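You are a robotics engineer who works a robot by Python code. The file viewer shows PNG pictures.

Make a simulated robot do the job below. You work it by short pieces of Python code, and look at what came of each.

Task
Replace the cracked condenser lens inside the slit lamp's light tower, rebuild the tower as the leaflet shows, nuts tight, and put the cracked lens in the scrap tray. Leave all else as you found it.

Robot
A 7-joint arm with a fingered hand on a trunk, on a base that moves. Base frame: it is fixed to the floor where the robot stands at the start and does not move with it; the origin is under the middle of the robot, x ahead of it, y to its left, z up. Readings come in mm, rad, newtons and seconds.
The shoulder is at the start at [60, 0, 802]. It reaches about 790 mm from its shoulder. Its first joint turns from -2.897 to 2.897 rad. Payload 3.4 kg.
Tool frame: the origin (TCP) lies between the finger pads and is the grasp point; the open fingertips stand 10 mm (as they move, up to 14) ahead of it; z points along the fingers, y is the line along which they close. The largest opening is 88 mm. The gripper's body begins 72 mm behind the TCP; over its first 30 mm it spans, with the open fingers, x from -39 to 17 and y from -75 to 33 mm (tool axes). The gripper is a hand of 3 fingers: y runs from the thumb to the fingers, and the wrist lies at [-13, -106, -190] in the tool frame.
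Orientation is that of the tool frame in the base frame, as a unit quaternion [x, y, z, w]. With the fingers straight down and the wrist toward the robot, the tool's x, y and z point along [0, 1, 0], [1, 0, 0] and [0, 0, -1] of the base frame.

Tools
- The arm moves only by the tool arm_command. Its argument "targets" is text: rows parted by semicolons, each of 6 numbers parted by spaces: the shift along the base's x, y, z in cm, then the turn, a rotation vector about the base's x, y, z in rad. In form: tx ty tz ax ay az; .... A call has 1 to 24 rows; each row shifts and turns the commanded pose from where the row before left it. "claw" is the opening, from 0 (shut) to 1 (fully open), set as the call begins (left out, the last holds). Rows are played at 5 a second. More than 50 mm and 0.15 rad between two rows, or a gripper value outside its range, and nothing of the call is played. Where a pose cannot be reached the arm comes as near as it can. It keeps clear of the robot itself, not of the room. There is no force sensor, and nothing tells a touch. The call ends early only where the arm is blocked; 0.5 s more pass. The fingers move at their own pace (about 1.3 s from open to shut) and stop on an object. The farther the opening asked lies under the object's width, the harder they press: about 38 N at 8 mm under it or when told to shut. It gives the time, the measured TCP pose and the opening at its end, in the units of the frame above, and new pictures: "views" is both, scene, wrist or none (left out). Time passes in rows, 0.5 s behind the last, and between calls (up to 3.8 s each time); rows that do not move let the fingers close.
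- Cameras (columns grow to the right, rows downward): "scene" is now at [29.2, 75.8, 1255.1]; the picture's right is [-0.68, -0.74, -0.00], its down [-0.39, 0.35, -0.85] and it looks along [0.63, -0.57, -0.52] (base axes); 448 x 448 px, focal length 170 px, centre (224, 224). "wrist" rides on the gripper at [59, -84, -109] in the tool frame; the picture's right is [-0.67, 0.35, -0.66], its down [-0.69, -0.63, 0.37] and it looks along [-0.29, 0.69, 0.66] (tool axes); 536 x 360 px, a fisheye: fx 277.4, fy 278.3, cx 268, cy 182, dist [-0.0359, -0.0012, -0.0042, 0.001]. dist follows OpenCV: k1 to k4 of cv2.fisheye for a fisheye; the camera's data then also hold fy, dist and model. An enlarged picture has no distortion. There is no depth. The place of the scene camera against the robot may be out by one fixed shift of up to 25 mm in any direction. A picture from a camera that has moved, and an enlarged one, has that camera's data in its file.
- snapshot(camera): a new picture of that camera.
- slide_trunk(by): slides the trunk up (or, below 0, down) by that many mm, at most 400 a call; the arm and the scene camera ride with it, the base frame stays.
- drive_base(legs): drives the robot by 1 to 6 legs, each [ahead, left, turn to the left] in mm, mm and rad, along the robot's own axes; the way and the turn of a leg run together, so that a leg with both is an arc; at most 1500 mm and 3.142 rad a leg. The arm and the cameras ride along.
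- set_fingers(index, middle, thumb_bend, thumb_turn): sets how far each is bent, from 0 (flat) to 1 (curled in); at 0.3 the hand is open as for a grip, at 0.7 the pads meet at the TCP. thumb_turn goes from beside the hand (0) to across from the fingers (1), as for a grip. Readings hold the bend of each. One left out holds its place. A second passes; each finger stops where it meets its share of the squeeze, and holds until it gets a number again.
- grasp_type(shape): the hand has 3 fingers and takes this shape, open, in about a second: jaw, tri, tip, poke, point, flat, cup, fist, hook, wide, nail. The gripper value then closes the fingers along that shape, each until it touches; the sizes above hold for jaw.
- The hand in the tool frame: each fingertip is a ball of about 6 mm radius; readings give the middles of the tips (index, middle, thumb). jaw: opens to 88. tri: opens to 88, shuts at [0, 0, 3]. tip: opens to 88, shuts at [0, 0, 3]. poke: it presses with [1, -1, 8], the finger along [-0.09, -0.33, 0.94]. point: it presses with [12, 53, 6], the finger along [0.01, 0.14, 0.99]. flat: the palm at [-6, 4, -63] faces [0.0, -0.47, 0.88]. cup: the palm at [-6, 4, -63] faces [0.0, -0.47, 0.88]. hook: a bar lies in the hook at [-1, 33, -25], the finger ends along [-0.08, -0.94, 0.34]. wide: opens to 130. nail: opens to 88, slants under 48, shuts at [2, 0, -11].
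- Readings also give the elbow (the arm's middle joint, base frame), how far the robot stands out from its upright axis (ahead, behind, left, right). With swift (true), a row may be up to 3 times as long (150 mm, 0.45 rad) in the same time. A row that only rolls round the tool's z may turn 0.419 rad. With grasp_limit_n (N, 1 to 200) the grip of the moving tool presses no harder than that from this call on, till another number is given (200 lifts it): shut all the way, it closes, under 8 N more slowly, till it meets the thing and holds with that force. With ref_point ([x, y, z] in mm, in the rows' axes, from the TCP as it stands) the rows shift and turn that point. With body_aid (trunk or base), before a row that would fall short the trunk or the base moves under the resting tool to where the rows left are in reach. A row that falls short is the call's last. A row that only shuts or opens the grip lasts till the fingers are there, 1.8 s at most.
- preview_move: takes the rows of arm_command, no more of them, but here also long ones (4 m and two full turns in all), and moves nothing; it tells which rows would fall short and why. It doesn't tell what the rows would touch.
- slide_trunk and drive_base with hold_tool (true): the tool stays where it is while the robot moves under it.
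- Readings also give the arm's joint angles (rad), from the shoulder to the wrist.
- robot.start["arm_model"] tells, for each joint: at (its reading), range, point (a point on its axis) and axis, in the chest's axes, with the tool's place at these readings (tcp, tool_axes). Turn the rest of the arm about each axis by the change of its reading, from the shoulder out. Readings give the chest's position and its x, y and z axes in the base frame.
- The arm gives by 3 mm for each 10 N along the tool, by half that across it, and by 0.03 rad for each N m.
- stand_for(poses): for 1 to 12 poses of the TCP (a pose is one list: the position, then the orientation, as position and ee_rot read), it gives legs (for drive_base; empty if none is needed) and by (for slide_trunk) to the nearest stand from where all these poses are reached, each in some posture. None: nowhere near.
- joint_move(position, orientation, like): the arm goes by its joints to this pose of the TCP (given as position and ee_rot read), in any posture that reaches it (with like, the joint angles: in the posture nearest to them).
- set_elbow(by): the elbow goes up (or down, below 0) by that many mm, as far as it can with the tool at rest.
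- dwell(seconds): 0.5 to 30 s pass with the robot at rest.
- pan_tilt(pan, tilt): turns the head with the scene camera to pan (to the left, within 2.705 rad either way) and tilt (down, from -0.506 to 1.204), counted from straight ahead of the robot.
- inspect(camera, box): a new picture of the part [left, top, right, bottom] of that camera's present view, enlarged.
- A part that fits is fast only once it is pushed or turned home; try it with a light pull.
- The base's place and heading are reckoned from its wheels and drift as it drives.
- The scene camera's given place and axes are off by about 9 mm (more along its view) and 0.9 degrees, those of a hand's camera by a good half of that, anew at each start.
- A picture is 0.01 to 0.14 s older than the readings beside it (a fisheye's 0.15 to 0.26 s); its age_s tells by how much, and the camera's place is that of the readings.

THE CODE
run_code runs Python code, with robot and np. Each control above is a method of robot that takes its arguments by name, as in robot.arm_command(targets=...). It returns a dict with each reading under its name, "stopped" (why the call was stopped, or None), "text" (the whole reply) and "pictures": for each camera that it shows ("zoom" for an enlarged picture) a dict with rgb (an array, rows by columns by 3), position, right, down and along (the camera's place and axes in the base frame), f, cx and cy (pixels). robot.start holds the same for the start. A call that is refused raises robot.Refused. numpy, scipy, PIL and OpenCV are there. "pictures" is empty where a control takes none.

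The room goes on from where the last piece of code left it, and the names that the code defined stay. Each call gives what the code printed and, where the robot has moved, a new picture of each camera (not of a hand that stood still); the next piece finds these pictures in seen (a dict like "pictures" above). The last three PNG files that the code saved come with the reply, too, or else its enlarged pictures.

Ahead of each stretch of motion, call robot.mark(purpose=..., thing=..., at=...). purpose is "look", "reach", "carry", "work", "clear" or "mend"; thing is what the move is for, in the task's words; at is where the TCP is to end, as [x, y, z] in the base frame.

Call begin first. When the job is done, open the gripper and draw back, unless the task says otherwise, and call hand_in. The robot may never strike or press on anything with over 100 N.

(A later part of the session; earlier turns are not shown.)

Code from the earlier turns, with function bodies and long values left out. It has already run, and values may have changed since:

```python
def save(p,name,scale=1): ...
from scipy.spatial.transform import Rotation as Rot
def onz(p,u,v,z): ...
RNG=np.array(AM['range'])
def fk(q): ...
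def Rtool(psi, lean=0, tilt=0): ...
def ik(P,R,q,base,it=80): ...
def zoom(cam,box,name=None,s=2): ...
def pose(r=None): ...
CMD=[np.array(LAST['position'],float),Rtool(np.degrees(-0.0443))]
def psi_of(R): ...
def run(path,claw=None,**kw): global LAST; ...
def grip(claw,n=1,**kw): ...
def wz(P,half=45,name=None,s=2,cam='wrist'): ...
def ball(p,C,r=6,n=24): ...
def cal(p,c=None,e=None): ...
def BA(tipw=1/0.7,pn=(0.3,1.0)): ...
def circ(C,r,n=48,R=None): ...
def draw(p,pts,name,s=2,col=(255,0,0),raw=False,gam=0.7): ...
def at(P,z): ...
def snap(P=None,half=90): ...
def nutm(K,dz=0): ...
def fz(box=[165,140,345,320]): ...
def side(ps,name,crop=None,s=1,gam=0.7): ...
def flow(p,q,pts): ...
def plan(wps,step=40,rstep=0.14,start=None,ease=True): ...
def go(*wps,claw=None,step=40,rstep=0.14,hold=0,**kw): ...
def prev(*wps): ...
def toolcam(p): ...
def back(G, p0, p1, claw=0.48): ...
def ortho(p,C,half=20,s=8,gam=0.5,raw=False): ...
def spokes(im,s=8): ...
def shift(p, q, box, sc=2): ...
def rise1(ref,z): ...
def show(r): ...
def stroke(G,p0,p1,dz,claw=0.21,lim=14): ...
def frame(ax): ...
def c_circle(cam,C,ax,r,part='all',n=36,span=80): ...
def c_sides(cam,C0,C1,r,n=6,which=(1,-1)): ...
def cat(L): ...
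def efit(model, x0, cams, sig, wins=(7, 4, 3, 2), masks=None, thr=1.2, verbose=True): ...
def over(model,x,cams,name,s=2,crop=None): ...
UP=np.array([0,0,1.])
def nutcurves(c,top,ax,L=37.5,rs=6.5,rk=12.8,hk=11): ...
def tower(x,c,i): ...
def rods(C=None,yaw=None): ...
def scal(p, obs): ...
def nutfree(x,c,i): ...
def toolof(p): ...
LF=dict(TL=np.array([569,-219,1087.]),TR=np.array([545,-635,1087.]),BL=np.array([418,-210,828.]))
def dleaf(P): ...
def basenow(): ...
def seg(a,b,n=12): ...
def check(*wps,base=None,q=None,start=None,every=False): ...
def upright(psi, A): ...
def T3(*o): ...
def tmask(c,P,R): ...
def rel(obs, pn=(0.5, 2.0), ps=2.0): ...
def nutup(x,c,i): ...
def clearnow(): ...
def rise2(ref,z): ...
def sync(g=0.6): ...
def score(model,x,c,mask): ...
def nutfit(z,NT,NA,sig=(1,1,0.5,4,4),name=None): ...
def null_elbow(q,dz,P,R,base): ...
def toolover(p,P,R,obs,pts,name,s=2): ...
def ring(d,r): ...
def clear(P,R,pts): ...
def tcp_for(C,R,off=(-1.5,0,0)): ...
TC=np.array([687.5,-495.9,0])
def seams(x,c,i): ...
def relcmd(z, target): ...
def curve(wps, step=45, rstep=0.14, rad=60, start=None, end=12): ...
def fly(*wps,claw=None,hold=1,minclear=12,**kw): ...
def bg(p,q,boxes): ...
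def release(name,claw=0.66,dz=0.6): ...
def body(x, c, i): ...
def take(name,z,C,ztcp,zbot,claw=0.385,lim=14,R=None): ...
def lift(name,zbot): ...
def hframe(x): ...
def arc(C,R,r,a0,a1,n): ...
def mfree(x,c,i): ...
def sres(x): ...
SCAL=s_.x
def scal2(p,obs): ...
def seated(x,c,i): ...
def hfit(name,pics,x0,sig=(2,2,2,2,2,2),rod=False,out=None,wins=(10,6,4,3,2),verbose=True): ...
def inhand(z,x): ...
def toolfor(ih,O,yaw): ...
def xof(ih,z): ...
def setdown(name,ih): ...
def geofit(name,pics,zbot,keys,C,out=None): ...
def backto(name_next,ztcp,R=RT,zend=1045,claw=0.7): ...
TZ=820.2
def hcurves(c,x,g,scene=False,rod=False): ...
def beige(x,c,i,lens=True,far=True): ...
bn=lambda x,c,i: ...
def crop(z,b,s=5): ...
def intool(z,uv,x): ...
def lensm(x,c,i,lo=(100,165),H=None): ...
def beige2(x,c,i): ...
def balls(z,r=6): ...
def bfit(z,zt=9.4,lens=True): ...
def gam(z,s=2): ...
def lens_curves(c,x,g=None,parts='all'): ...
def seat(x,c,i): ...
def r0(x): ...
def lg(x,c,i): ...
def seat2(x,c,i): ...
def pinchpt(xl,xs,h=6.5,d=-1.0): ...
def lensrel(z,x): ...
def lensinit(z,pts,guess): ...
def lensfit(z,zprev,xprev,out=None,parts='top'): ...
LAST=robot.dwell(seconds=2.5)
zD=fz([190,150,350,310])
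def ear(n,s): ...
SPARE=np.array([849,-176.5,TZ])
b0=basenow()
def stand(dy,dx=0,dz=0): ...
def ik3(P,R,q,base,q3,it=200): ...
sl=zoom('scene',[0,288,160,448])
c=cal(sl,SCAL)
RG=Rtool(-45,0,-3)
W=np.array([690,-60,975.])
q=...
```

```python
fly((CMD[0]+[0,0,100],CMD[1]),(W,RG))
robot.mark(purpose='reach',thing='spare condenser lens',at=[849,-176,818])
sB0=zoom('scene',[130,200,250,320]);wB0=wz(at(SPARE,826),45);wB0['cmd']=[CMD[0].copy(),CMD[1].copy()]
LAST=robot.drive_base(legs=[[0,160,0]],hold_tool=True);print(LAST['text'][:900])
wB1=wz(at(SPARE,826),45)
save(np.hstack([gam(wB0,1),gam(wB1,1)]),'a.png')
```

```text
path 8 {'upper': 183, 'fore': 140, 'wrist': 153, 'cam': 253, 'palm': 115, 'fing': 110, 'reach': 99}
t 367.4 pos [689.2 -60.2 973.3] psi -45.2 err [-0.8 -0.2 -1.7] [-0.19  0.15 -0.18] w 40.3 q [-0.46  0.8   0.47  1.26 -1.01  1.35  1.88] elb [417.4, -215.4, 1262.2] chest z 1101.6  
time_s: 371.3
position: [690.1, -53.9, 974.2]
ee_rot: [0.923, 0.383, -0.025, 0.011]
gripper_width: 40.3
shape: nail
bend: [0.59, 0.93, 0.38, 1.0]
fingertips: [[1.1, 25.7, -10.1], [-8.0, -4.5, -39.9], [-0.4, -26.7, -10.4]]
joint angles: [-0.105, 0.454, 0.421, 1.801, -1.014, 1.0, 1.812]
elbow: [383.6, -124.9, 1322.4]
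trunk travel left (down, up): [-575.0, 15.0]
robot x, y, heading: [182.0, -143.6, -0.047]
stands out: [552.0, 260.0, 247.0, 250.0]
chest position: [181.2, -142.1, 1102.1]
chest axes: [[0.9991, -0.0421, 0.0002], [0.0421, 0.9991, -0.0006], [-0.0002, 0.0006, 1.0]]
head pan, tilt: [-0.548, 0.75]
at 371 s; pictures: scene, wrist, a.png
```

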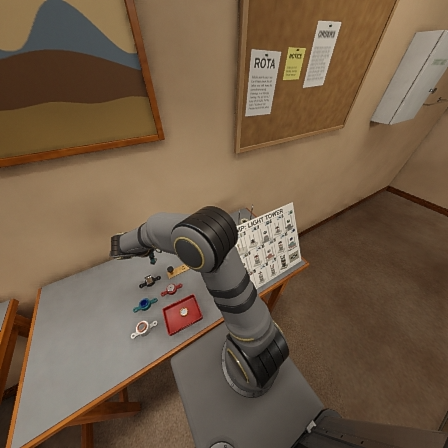

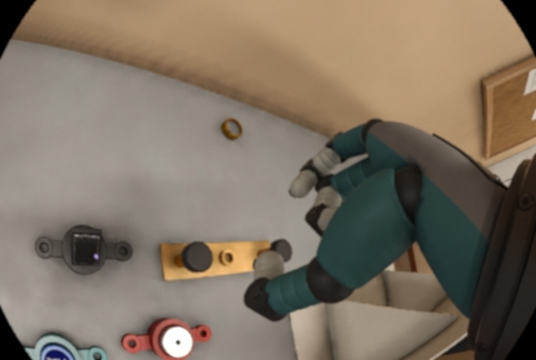

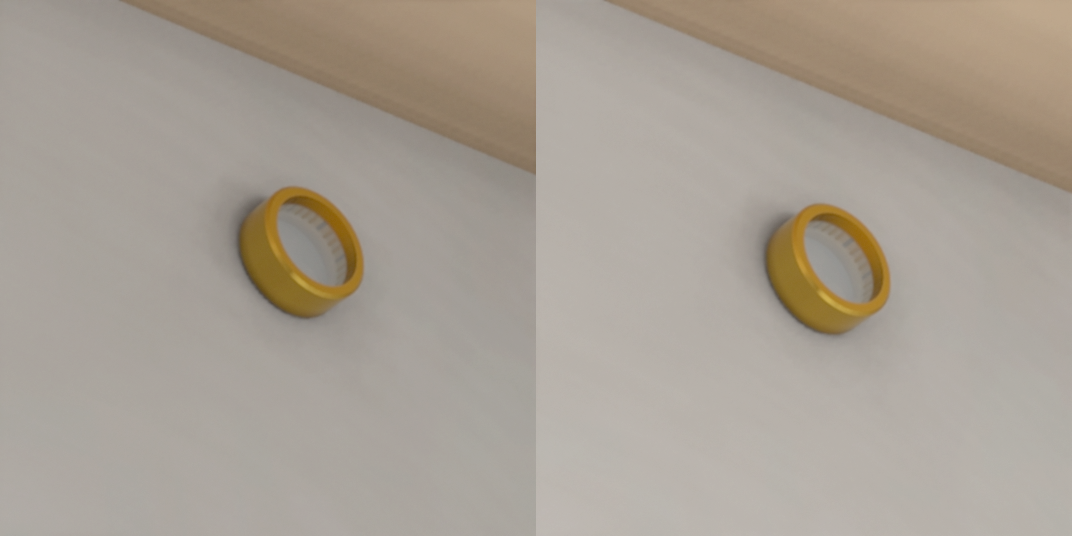

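```python
sync();print(CMD[0])
def flatfit(z,C,zt=TZ+12,zs=0.05,out=None,parts='all',wins=(25,15,9,5,3)):
    c=cal(z);x=efit(lambda x,c,i:lens_curves(c,np.r_[x,0,0],parts=parts),np.r_[C[:2],zt],[c],[4,4,zs],wins=wins)
    if out: over(lambda x_,c,i:lens_curves(c,np.r_[x,0,0]),0,[c],out,2)
    return x
s0=flatfit(wB0,onz(cal(wB0),313,243,TZ+12));s1=flatfit(wB1,onz(cal(wB1),840-536,260,TZ+12),out='b.png')
NOFF=np.array([0.6,1.8,-15.0])   # where the lens's top centre should lie in the tool
GS=s1-RG@NOFF;print(GS)
fly(([815,-150,935],RG),(GS+[0,0,65],RG),(GS+[0,0,28],RG),minclear=25)
zH=fz([170,130,350,310]);s2=flatfit(zH,s1,zs=2,out='a.png');print(toolof(zH)[0],CMD[0],LAST['fingertips'])
```

```text
[690.06 -56.34 974.52]
fit [ 855.85 -178.34  832.21] sd [0.05 0.06 0.05] rms 0.57 n 95
fit [ 850.79 -173.92  832.2 ] sd [0.05 0.06 0.05] rms 0.48 n 95
[ 848.54005626 -173.62715186  817.2515743 ]
path 8 {'upper': 84, 'fore': 52, 'wrist': 166, 'cam': 265, 'palm': 181, 'fing': 203, 'reach': 99}
t 373.7 pos [ 847.8 -169.9  845.3] psi -44.9 err [-0.7  3.7  0. ] [-0.14  0.05  0.07] w 40.3 q [-0.01  1.17  0.25  0.99 -1.06  0.83  1.47] elb [495.4, -147.3, 1175.5] chest z 1102.1  
fit [ 850.22 -173.54  833.09] sd [0.04 0.19 0.19] rms 0.54 n 93
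[ 847.53695373 -171.70243195  845.36515054] [ 848.54005626 -173.62715186  845.2515743 ] [[1.1, 25.7, -10.1], [-8.0, -4.5, -39.9], [-0.4, -26.7, -10.4]]
at 374 s; pictures: scene, wrist, b.png, a.png
```

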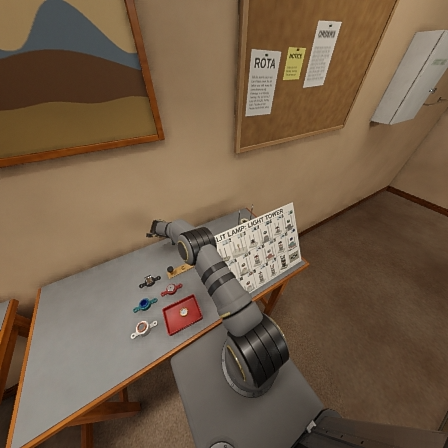

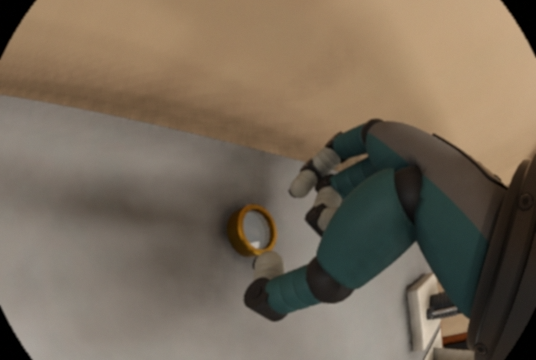

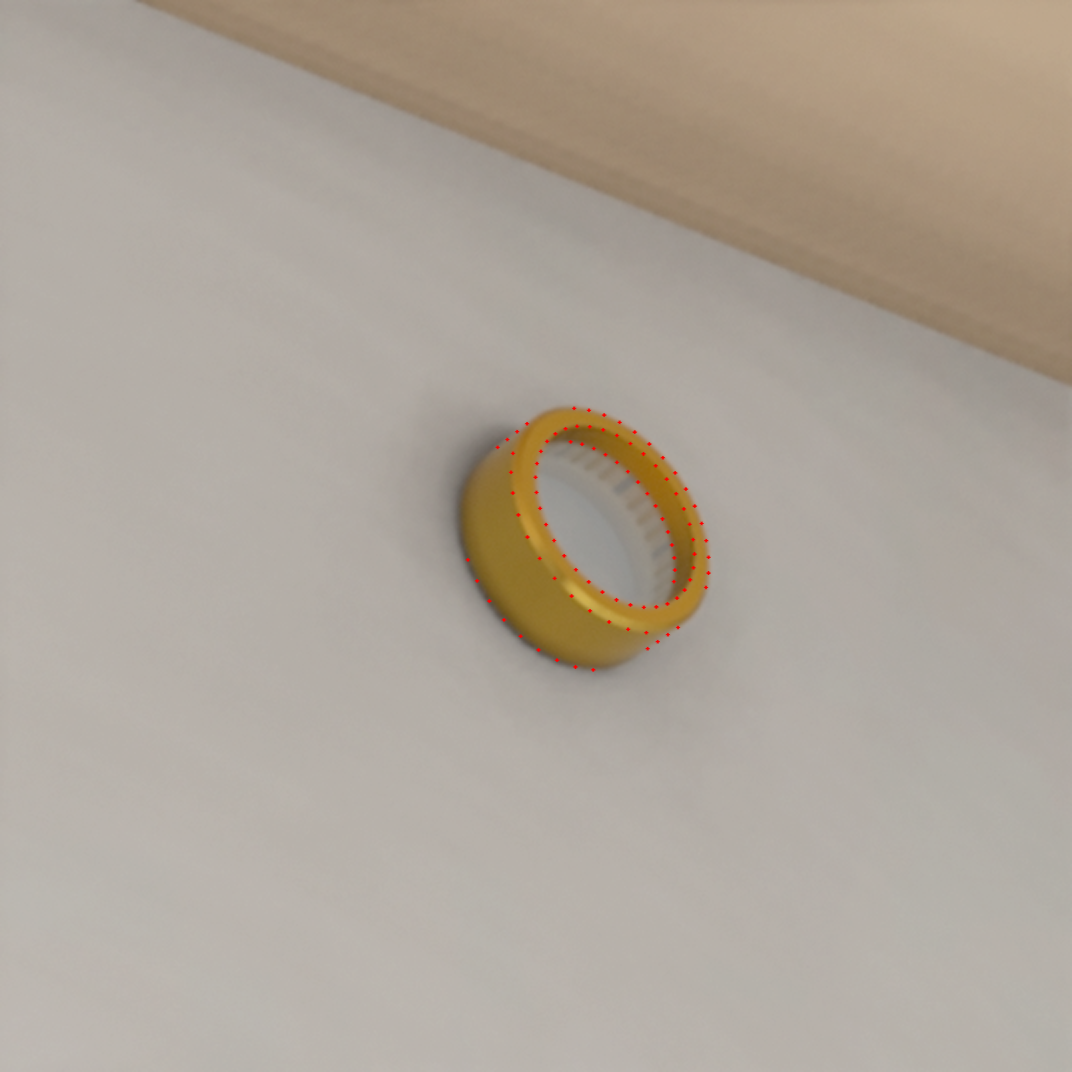

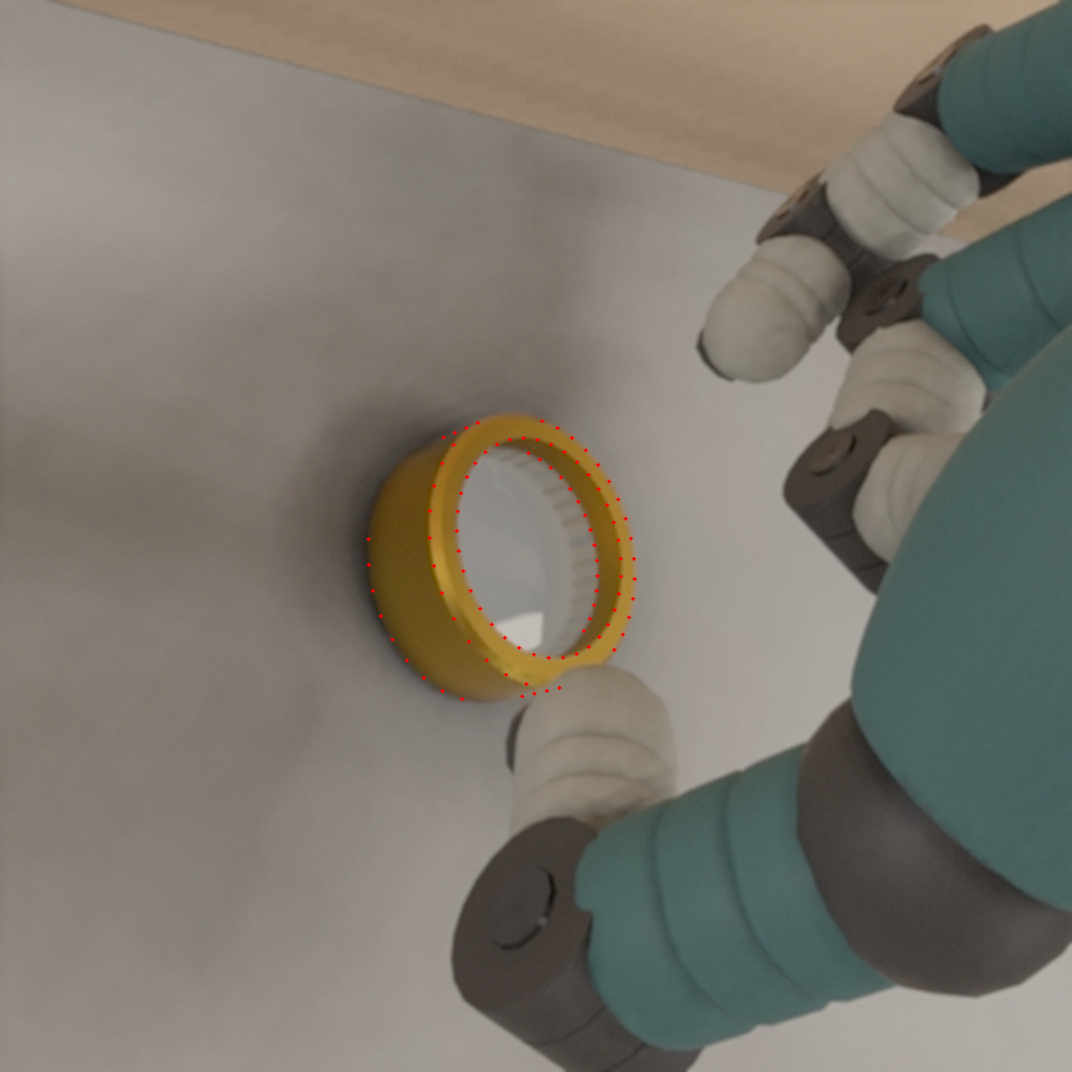

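```python
NOFF=np.array([0.9,1.2,-14.3])
GS=relcmd(zH,s2-RG@NOFF);print(GS)
go((GS+[0,0,14],RG),(GS,RG,5),hold=1)
zI=fz([190,150,350,310]);P,R=toolof(zI);s3=flatfit(zI,P+R@NOFF,zt=(P+R@NOFF)[2],zs=1.5,out='a.png',parts='top',wins=(18,12,8,5,3));print('in tool',R.T@(s3-P),LAST['fingertips'],clearnow())
```

```text
[ 849.21293946 -175.77778099  818.7455019 ]
t 375.1 pos [ 847.1 -172.1  819.4] psi -44.9 err [-2.1  3.7  0.7] [-0.14  0.05  0.07] w 40.3 q [ 0.    1.24  0.26  0.96 -1.12  0.82  1.51] elb [498.0, -148.2, 1153.7] chest z 1101.9  
fit [ 850.78 -171.57  831.63] sd [0.04 0.17 0.14] rms 0.5 n 85
in tool [  2.14023232   2.00095017 -13.43105194] [[1.1, 25.7, -10.1], [-8.0, -4.5, -39.9], [-0.4, -26.7, -10.4]] {'upper': np.float64(73.32572408775637), 'fore': np.float64(47.42484640811489), 'wrist': np.float64(210.0877909165881), 'cam': np.float64(322.06218934097336), 'palm': np.float64(270.544357956954), 'fing': np.float64(310.633517643176)}
at 375 s; pictures: scene, wrist, a.png
```

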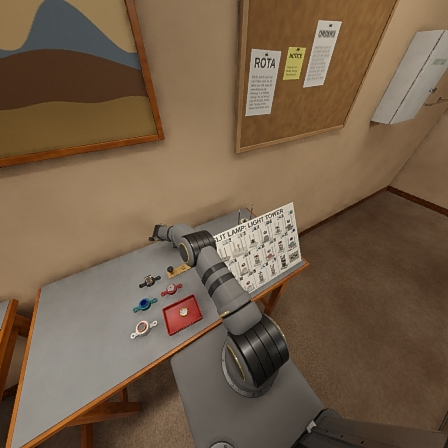

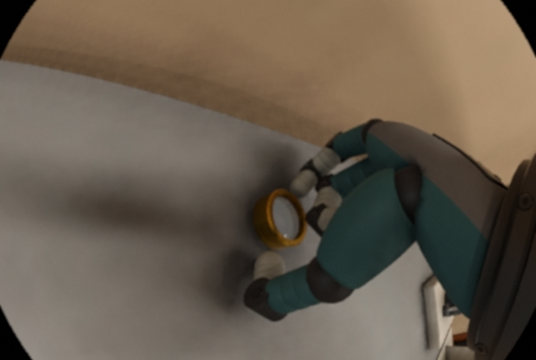

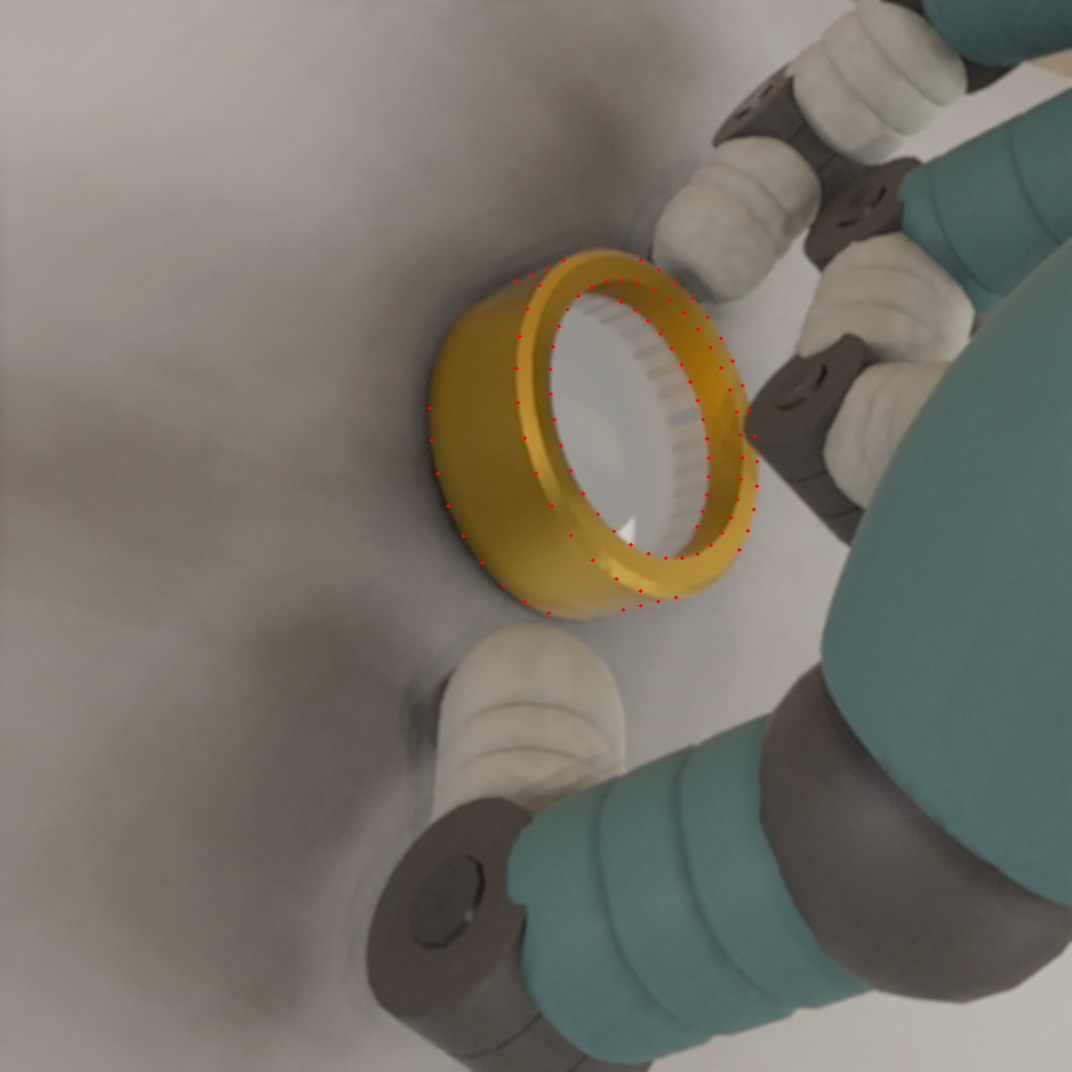

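```python
GS2=GS+0.6*RG[:,0]-[0,0,0.6]
go((GS2,RG))
grip(0.2,n=3,grasp_limit_n=6);print(LAST['fingertips'])
zJ=fz([190,150,350,310]);xn1=lensfit(zJ,zI,np.r_[s3,0,0]);lensrel(zJ,xn1)
robot.mark(purpose='carry',thing='spare condenser lens',at=[688,-496,934])
go((GS2+[0,0,16],RG,8),hold=1);print(LAST['fingertips'])
zK=fz([190,150,350,310]);xn2=lensfit(zK,zJ,xn1,'a.png');lensrel(zK,xn2)
```

```text
t 375.6 pos [ 849.1 -172.   817.9] psi -44.9 err [-0.5  3.4 -0.2] [-0.14  0.05  0.07] w 40.3 q [ 0.    1.24  0.27  0.95 -1.11  0.82  1.5 ] elb [498.5, -150.4, 1154.0] chest z 1101.9  
t 377.5 pos [ 848.7 -172.1  818.2] psi -44.9 err [-0.9  3.3  0.1] [-0.14  0.05  0.07] w 24.0 q [ 0.    1.24  0.26  0.95 -1.11  0.82  1.5 ] elb [500.2, -151.7, 1154.2] chest z 1101.9  
[[2.1, 17.7, -10.4], [-6.9, -2.9, -45.9], [1.8, -20.1, -10.6]]
fit [ 849.61 -174.27  829.19    6.93    6.72] sd [0.1  0.42 0.34 0.49 0.47] rms 0.95 n 68
lens top in tool [ -0.6   3.5 -12. ] axis [-0.06  0.1  -0.99]
  ball s -0.4 radial 14.5 [ 2.7 14.2  1.2]
  ball s -4.7 radial 20.0 [  2.1 -19.7  -2. ]
t 379.1 pos [ 847.8 -172.6  834.4] psi -44.9 err [-1.8  2.8  0.3] [-0.14  0.05  0.07] w 23.8 q [ 0.01  1.2   0.27  0.97 -1.1   0.83  1.49] elb [499.5, -148.1, 1163.2] chest z 1101.9  
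[[2.1, 17.7, -10.4], [-7.0, -1.8, -49.5], [1.3, -19.9, -11.6]]
fit [ 850.6  -174.44  845.46    7.31    5.63] sd [0.07 0.35 0.28 0.41 0.42] rms 0.88 n 72
lens top in tool [ -1.1   3.4 -11.7] axis [-0.07  0.09 -0.99]
  ball s -0.2 radial 14.7 [ 3.2 14.3  1.1]
  ball s -3.3 radial 19.8 [  2.2 -19.6  -1.9]
at 379 s; pictures: scene, wrist, a.png
```

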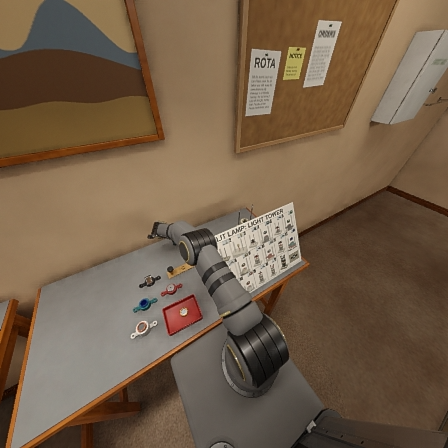

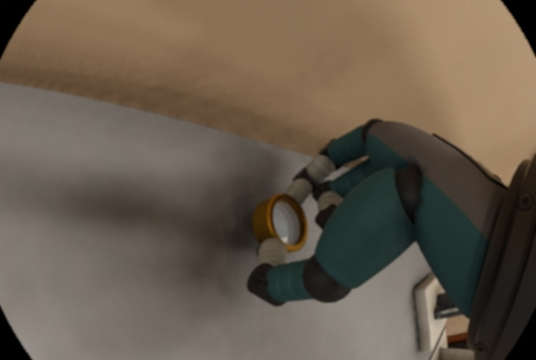

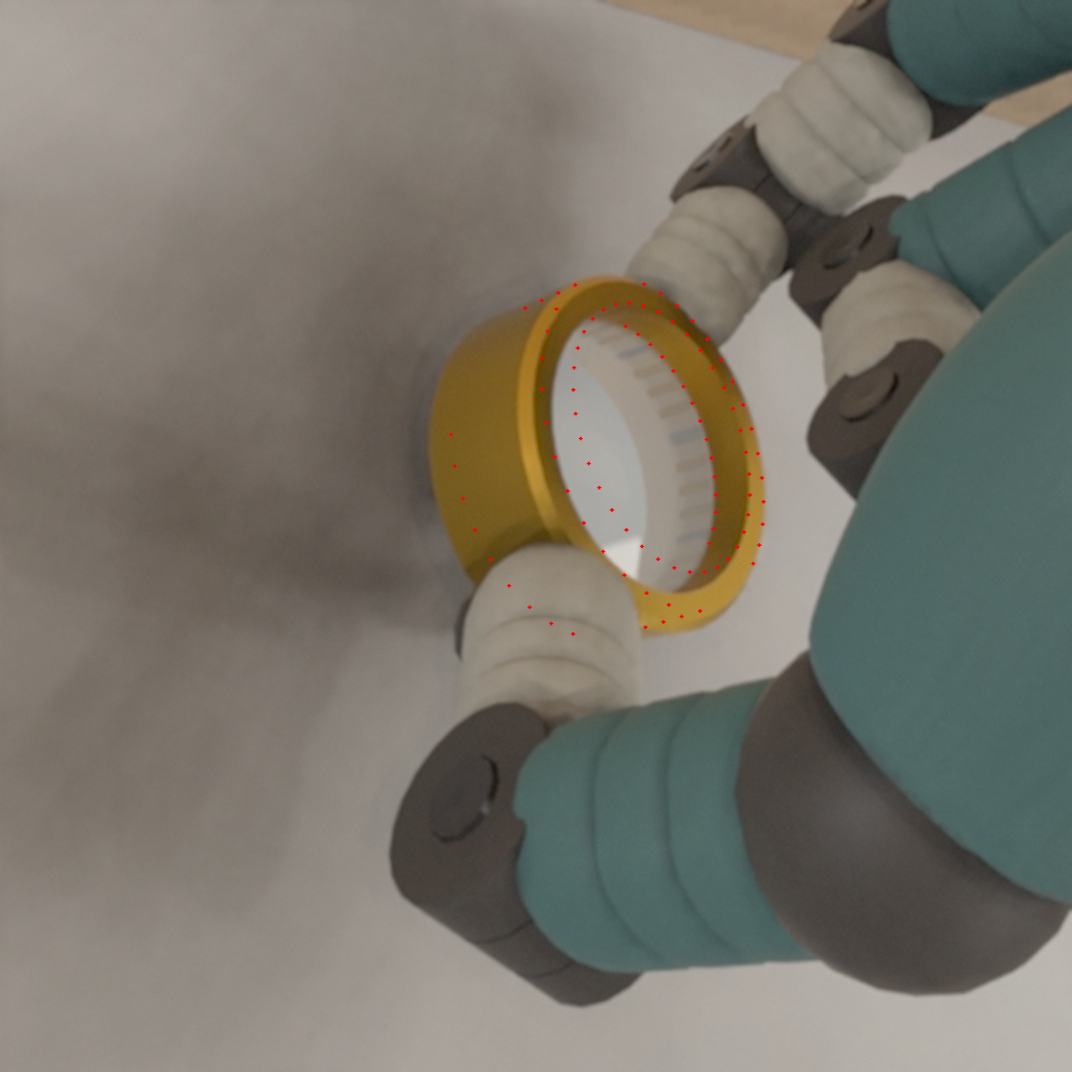

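```python
P,R=toolof(zK)
x0=lensinit(zK,[(552,400),(572,328),(620,301),(690,337),(738,425),(749,520),(705,588),(668,593),(590,536),(560,470)],np.r_[P+R@[1.5,0,-14.5],0,0])
xn2=efit(lambda x,c,i:lens_curves(c,x,parts='top'),x0,[cal(zK)],[2,2,2,5,5],wins=(6,4,3))
over(lambda x,c,i:lens_curves(c,xn2),0,[cal(zK)],'a.png',2);lensrel(zK,xn2)
save(np.hstack([crop(z,(190,100,450,380),2) for z in (zJ,zK,zD)]),'b.png')
```

```text
fit [ 849.16 -169.17  848.29   -0.7    -0.26] sd [0.04 0.23 0.19 0.31 0.33] rms 0.34 n 83
lens top in tool [  1.4  -1.3 -14.6] axis [-0.05 -0.01 -1.  ]
  ball s -4.4 radial 19.0 [ 0.4 19.  -0.2]
  ball s -4.2 radial 15.2 [ -0.4 -15.2   0.1]
at 379 s; pictures: a.png, b.png
```

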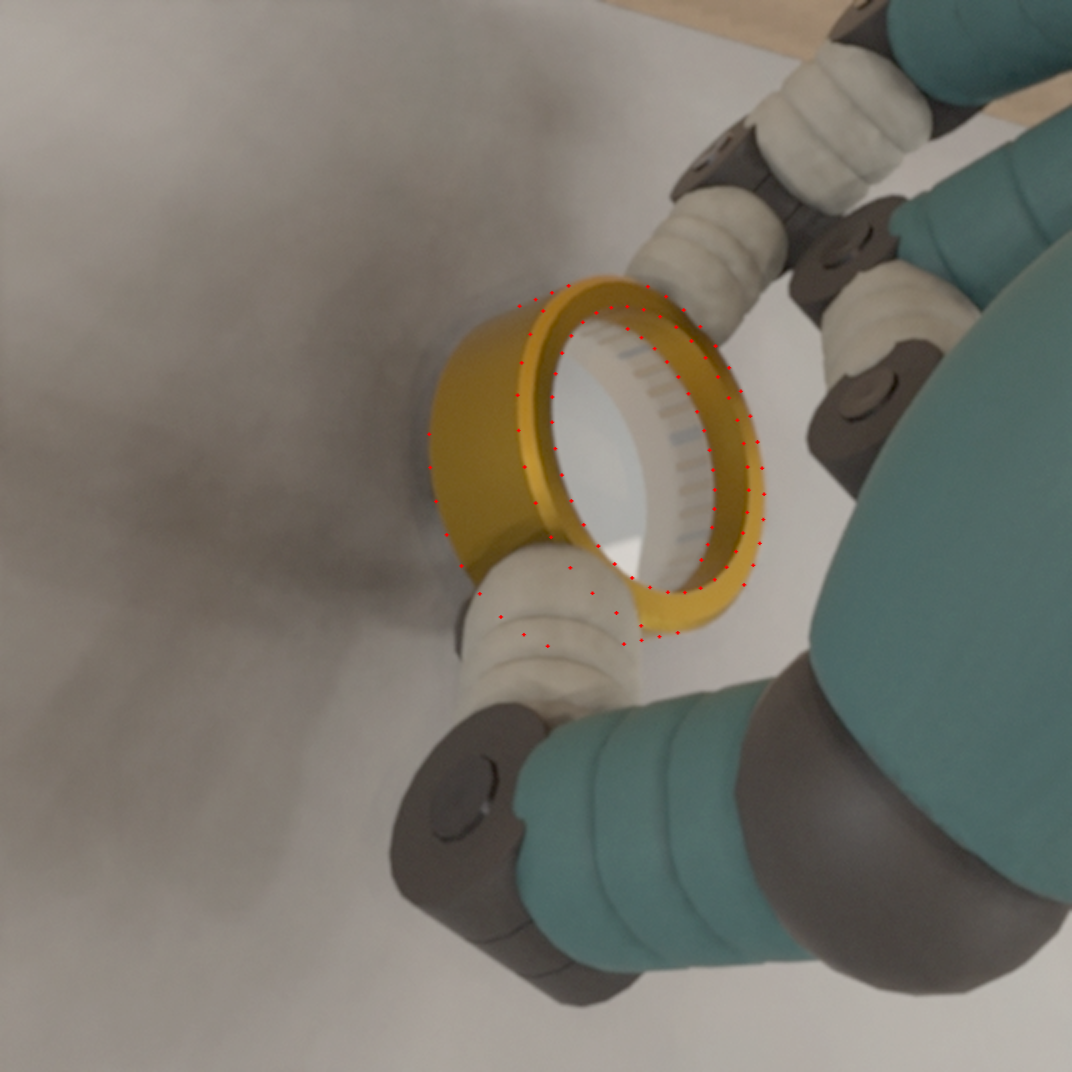

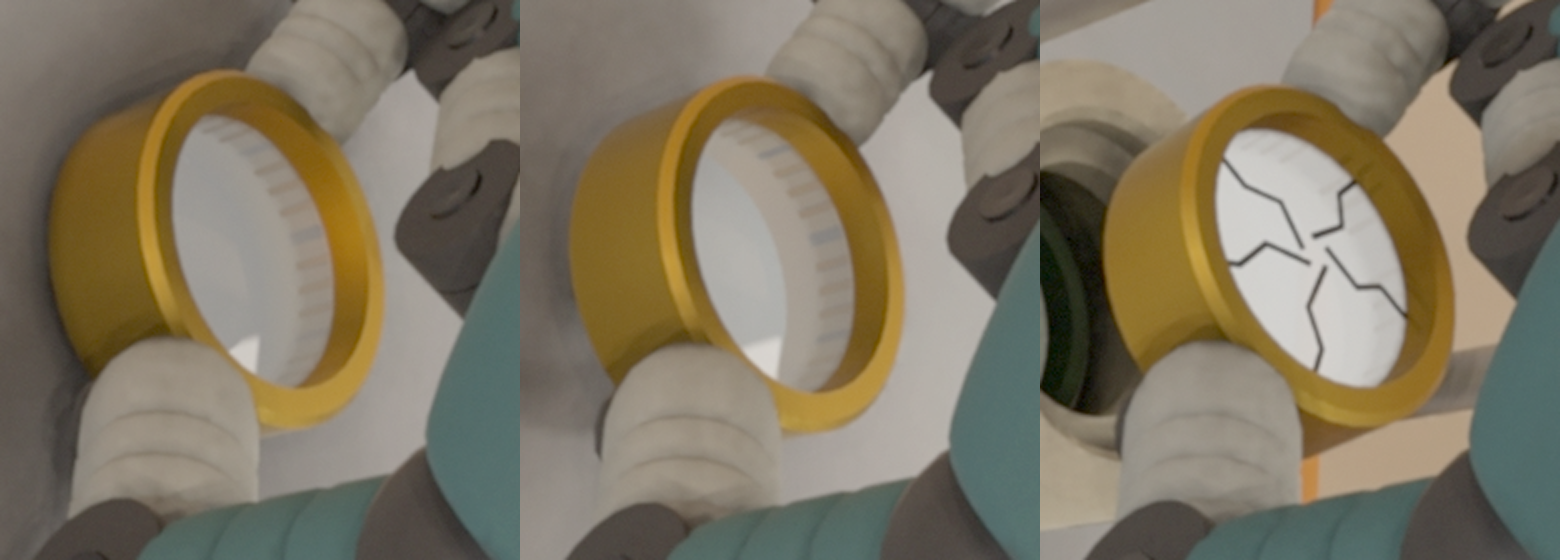

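```python
P,R=toolof(zK);O,Rl=hframe(np.r_[xn2[:5],0]);LA=R.T@Rl[:,2];LT=R.T@(O-P)
RI=upright(-15,LA);print(Rot.from_matrix(Rtool(-15).T@RI).as_euler('xyz',degrees=True))
W2=np.array([705,-235,1075.])
q=check((CMD[0]+[-8,0,70],CMD[1]),([770,-190,1020],Rtool(-30,0,-3)),(W2,RI))
b1=basenow()
for f in (.5,1):
    d=(np.array(b0)-np.array(b1))*f;q,e,pts=ik(W2+[d[0],d[1],0],RI,q,tuple(np.array(b1)+d));print({k:round(v) for k,v in clear(W2+[d[0],d[1],0],RI,pts).items()})
check((at(TC,1060),RI),(at(TC,931),RI),base=b0,q=q,start=(W2+[d[0],d[1],0],RI))
fly((CMD[0]+[-8,0,70],CMD[1]),([770,-190,1020],Rtool(-30,0,-3)),(W2,RI),step=36,minclear=25)
print(LAST['fingertips']);Pb=pose()[0]-CMD[0]
LAST=robot.drive_base(legs=[[-2.5,-162,-0.001]]);print(LAST['text'][:900])
zL=fz([190,150,350,310]);xn3=lensfit(zL,zK,xn2,'a.png');lensrel(zL,xn3)
```

```text
[ 0.44684965 -3.07406607 -0.01199025]
{'upper': 91, 'fore': 56, 'wrist': 97, 'cam': 122, 'palm': 109, 'fing': 79, '-err': 0, 'q6': 57, 'q4': 102} end q [ 0.79  0.17  0.71  1.84 -0.4   0.57  0.35] elbow [ 305. -181. 1355.]
{'upper': 245, 'fore': 140, 'wrist': 98, 'cam': 99, 'palm': 110, 'fing': 80}
{'upper': 244, 'fore': 141, 'wrist': 99, 'cam': 99, 'palm': 110, 'fing': 81}
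{'upper': 244, 'fore': 5, 'wrist': 9, 'cam': 36, 'palm': 57, 'fing': 77, '-err': 0, 'q6': 15, 'q4': 178} end q [ 0.7   0.49  0.36  1.91 -0.55  0.15  0.29] elbow [ 353. -402. 1319.]
path 10 {'upper': 90, 'fore': 56, 'wrist': 97, 'cam': 122, 'palm': 109, 'fing': 79, 'reach': 99}
t 381.6 pos [ 702.5 -231.9 1075.2] psi -15.1 err [-2.5  3.1  0.2] [ 0.04 -0.2  -0.04] w 23.4 q [ 0.74  0.15  0.66  1.85 -0.37  0.56  0.34] elb [304.6, -178.6, 1354.4] chest z 1100.8  
[[2.1, 17.7, -10.4], [-7.0, -1.8, -49.5], [1.3, -19.9, -11.6]]
time_s: 383.3
position: [690.0, -399.8, 1075.0]
ee_rot: [0.794, 0.607, -0.023, 0.013]
gripper_width: 23.4
shape: nail
bend: [0.71, 1.0, 0.5, 1.0]
fingertips: [[2.1, 17.7, -10.4], [-7.0, -1.8, -49.5], [1.3, -19.9, -11.6]]
joint angles: [0.74, 0.152, 0.658, 1.852, -0.37, 0.562, 0.339]
elbow: [291.6, -347.9, 1354.3]
trunk travel left (down, up): [-575.0, 15.0]
robot x, y, heading: [168.6, -311.3, -0.039]
stands out: [577.0, 261.0, 261.0, 266.0]
chest position: [171.2, -310.8, 1102.0]
chest axes: [[0.9991, -0.0417, 0.0003], [0.0417, 0.9991, -0.0002], [-0.0003, 0.0002, 1.0]]
head pan, tilt: [-0.548, 0.75]
fit [ 690.03 -397.72 1090.37    1.82    0.06] sd [0.14 0.18 0.19 0.31 0.33] rms 0.53 n 86
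lens top in tool [  1.5  -1.6 -14.9] axis [-0.07 -0.   -1.  ]
  ball s -4.6 radial 19.2 [ 0.3 19.2 -0.1]
  ball s -4.5 radial 15.0 [ -0.5 -15.    0.1]
at 383 s; pictures: scene, wrist, a.png
```

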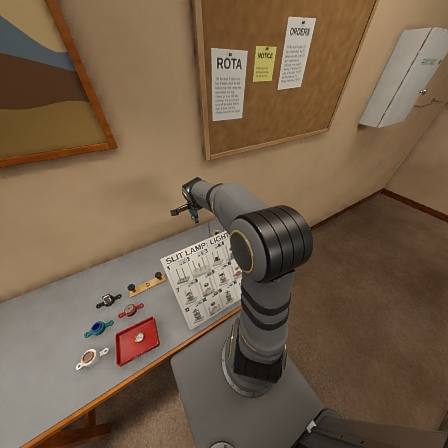

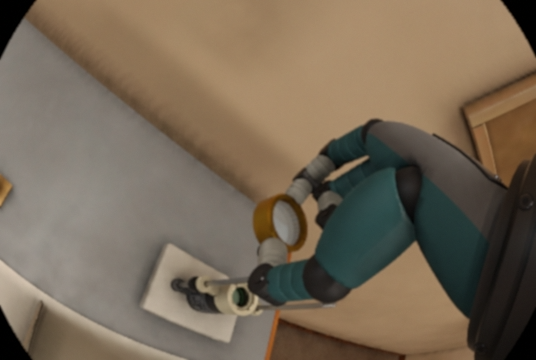

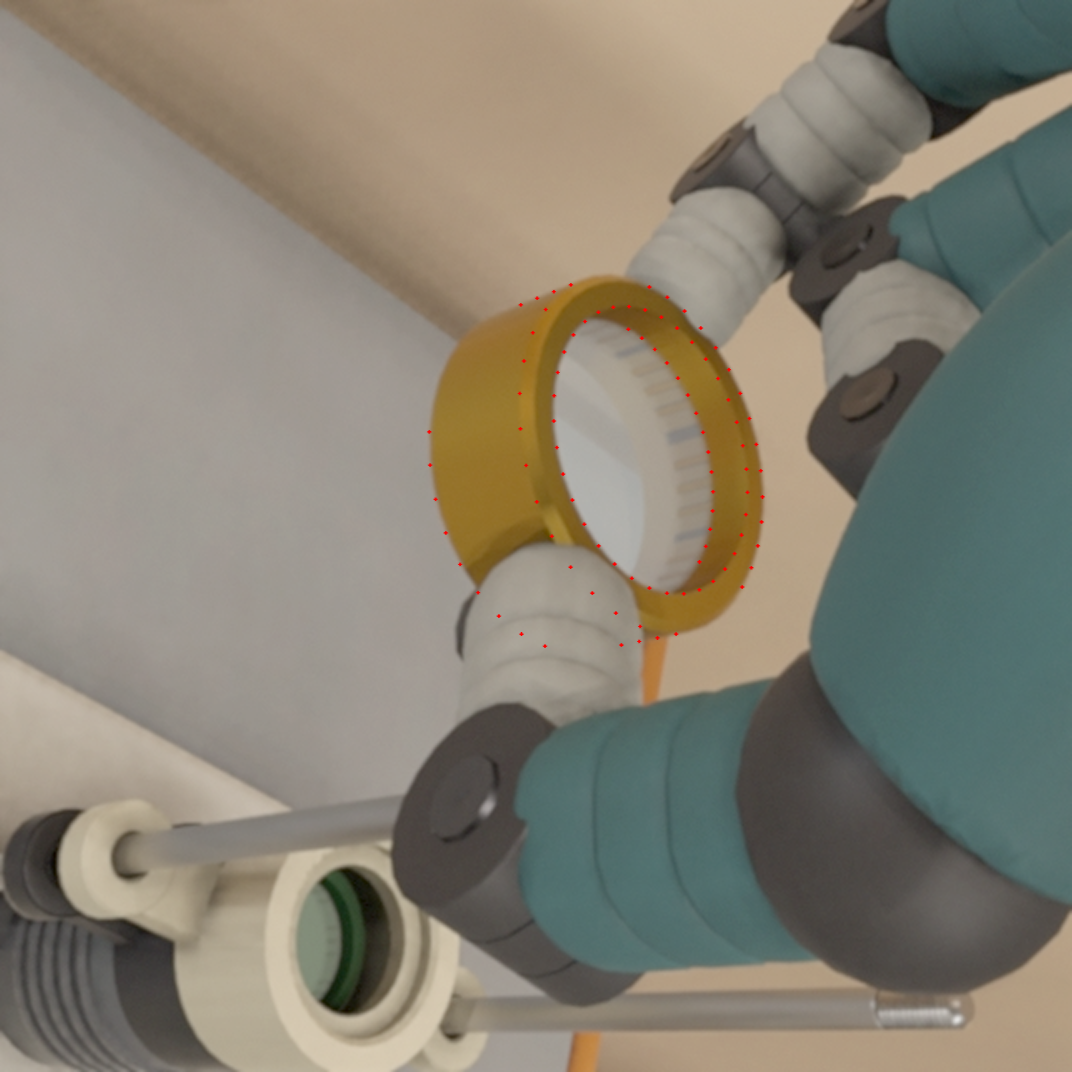

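```python
P,R=pose();CMD[0]=P+[0.5,0,1.0];CMD[1]=R.copy()
RI=Rtool(-22,1,-4.5)
fly((at(TC+[0,-1,0],1068),RI),(at(TC+[0,-1,0],1042),RI),step=30)
zM=fz([130,150,330,350]);cM=cal(zM)
def seat3(x,c,i,far=True):
    O=np.r_[x[:3]];R=Rot.from_euler('z',x[3],degrees=True).as_matrix();Hb=27.4
    E=O+38.3*R[:,1]+(8.8-Hb)*UP;E2=O-38.3*R[:,1]+(8.8-Hb)*UP
    L=[arc(O-.3*UP,R,20.94,-30,230,44),arc(O,R,16.38,0,350,36),arc(O-(Hb-.3)*UP,R,20.94,120,200,12),arc(E,R,3.96,60,230,12),arc(E-.3*UP,R,9.1,20,200,16),c_sides(c,E+12*UP,E+90*UP,3,8)]
    L+=[arc(E2,R,3.96,60,230,10),arc(E2-.3*UP,R,9.1,170,250,6),c_sides(c,E2+12*UP,E2+45*UP,3,4)]
    return cat(L)
def multi(model,x0,c,sig,ds,wins=(10,6,4,3,2)):
    best=None
    for d in ds:
        x=efit(model,np.array(x0,float)+np.r_[d,np.zeros(len(x0)-len(d))],[c],sig,wins=wins,verbose=False);s=score(model,x,c,None)
        if best is None or s>best[0]:best=(s,x)
    print('score %.1f'%best[0],best[1].round(2));return best[1]
xs5=multi(seat3,[687.5,-495,936,-4.5],cM,[3,3,2,2],[(a,b,0) for a in (-6,-3,0,3,6) for b in (-6,-3,0,3,6)])
over(seat3,xs5,[cM],'a.png',2);print(toolof(zM)[0],CMD[0])
```

```text
path 5 {'upper': 246, 'fore': 110, 'wrist': 76, 'cam': 78, 'palm': 86, 'fing': 75, 'reach': 100}
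t 384.9 pos [ 687.9 -497.5 1041.9] psi -22.1 err [ 0.4 -0.6 -0.1] [ 0.13 -0.25 -0.07] w 23.4 q [ 0.79  0.28  0.52  1.8  -0.44  0.5   0.31] elb [310.5, -375.4, 1342.5] chest z 1102.0  
score 21.6 [ 684.71 -493.18  935.29   -4.29]
[ 686.63029102 -496.66779486 1042.25865028] [ 687.5 -496.9 1042. ]
at 385 s; pictures: scene, wrist, a.png
```

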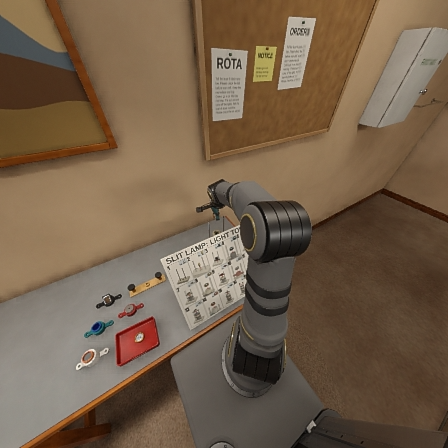

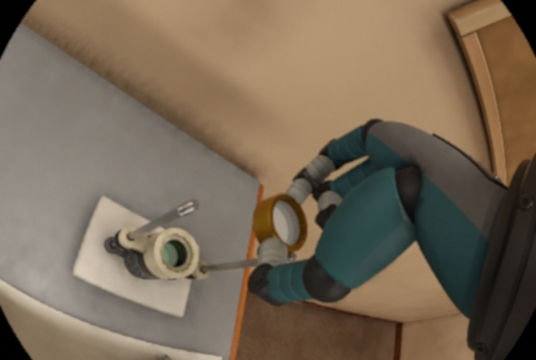

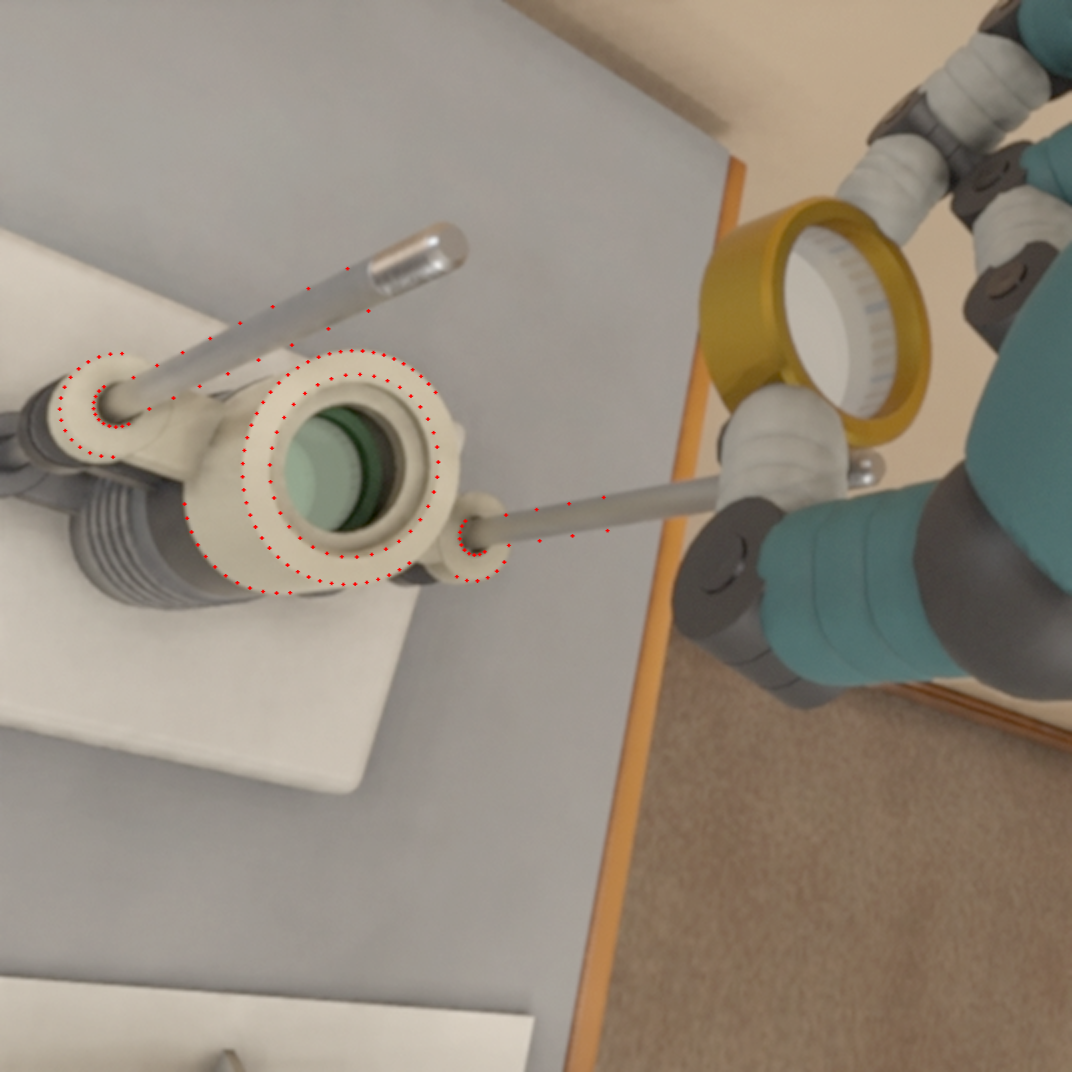

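```python
SH=np.array([-2.5,2.0,0])
for k in LF: LF[k]=LF[k]+SH
def lens_in(z,x):
    P,R=toolof(z);O,Rl=hframe(np.r_[x[:5],0]);a=R.T@Rl[:,2];return R.T@(O-P),a
LT,LA=lens_in(zL,xn3);LB=LT-12*LA;print(LB)
GI=relcmd(zM,xs5[:3]-RI@LB);print(GI)   # lens bottom level with the housing's top
check((GI+[0,0,80],RI),(GI-[0,0,1.5],RI))
go((GI+[0,0,80],RI),(GI+[0,0,8],RI),step=20,hold=1)
zN=fz([170,140,340,310]);cN=cal(zN)
xn4=lensfit(zN,zL,xn3);lensrel(zN,xn4)
def seat4(x,c,i):
    O=np.r_[x[:3]];R=Rot.from_euler('z',x[3],degrees=True).as_matrix();Hb=27.4
    E=O+38.3*R[:,1]+(8.8-Hb)*UP
    return cat([arc(O-.3*UP,R,20.94,15,170,36),arc(O,R,16.38,40,160,24),arc(O-(Hb-.3)*UP,R,20.94,120,190,12),arc(E,R,3.96,60,230,12),arc(E-.3*UP,R,9.1,20,200,16),c_sides(c,E+12*UP,E+70*UP,3,8)])
P,R=toolof(zN);xs6=multi(seat4,np.r_[P+R@LB-[0,0,8],-4.3],cN,[2,2,2,2],[(a,b,c_) for a in (-1.5,0,1.5) for b in (-1.5,0,1.5) for c_ in (-1.5,1.5)])
over(lambda x,c,i:cat([lens_curves(c,xn4),seat4(xs6,c,i)]),0,[cN],'a.png',2)
LT,LA=lens_in(zN,xn4);print('bottom - seat',P+R@(LT-12*LA)-xs6[:3],clearnow())
```

```text
[ 2.36584333 -1.52720545 -2.90419365]
[ 685.9739875  -496.36490015  932.29082513]
{'upper': 241, 'fore': 11, 'wrist': 15, 'cam': 50, 'palm': 62, 'fing': 82, '-err': 0, 'q6': 20, 'q4': 183} end q [ 0.51  0.46  0.2   1.91 -0.8   0.2   0.7 ] elbow [ 360. -384. 1320.]
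t 386.9 pos [ 687.2 -495.9  938.8] psi -22.1 err [ 1.2  0.5 -1.5] [ 0.13 -0.25 -0.07] w 23.4 q [ 0.53  0.45  0.22  1.9  -0.73  0.22  0.63] elb [355.6, -384.2, 1321.4] chest z 1102.0  
fit [ 687.46 -493.91  953.09   -0.18    1.83] sd [0.13 0.22 0.21 0.33 0.36] rms 0.51 n 82
lens top in tool [  1.3  -1.1 -14.4] axis [-0.06  0.   -1.  ]
  ball s -4.0 radial 18.8 [ 0.5 18.8 -0. ]
  ball s -4.1 radial 15.4 [ -0.3 -15.4   0. ]
score 20.4 [ 686.7  -493.74  934.1    -4.65]
bottom - seat [ 0.5467415  -0.19760191  6.98612777] {'upper': np.float64(243.31308683134426), 'fore': np.float64(18.326464493204405), 'wrist': np.float64(21.343740429005578), 'cam': np.float64(58.82585211770211), 'palm': np.float64(68.06183115922578), 'fing': np.float64(108.63953959904126)}
at 387 s; pictures: scene, wrist, a.png
```

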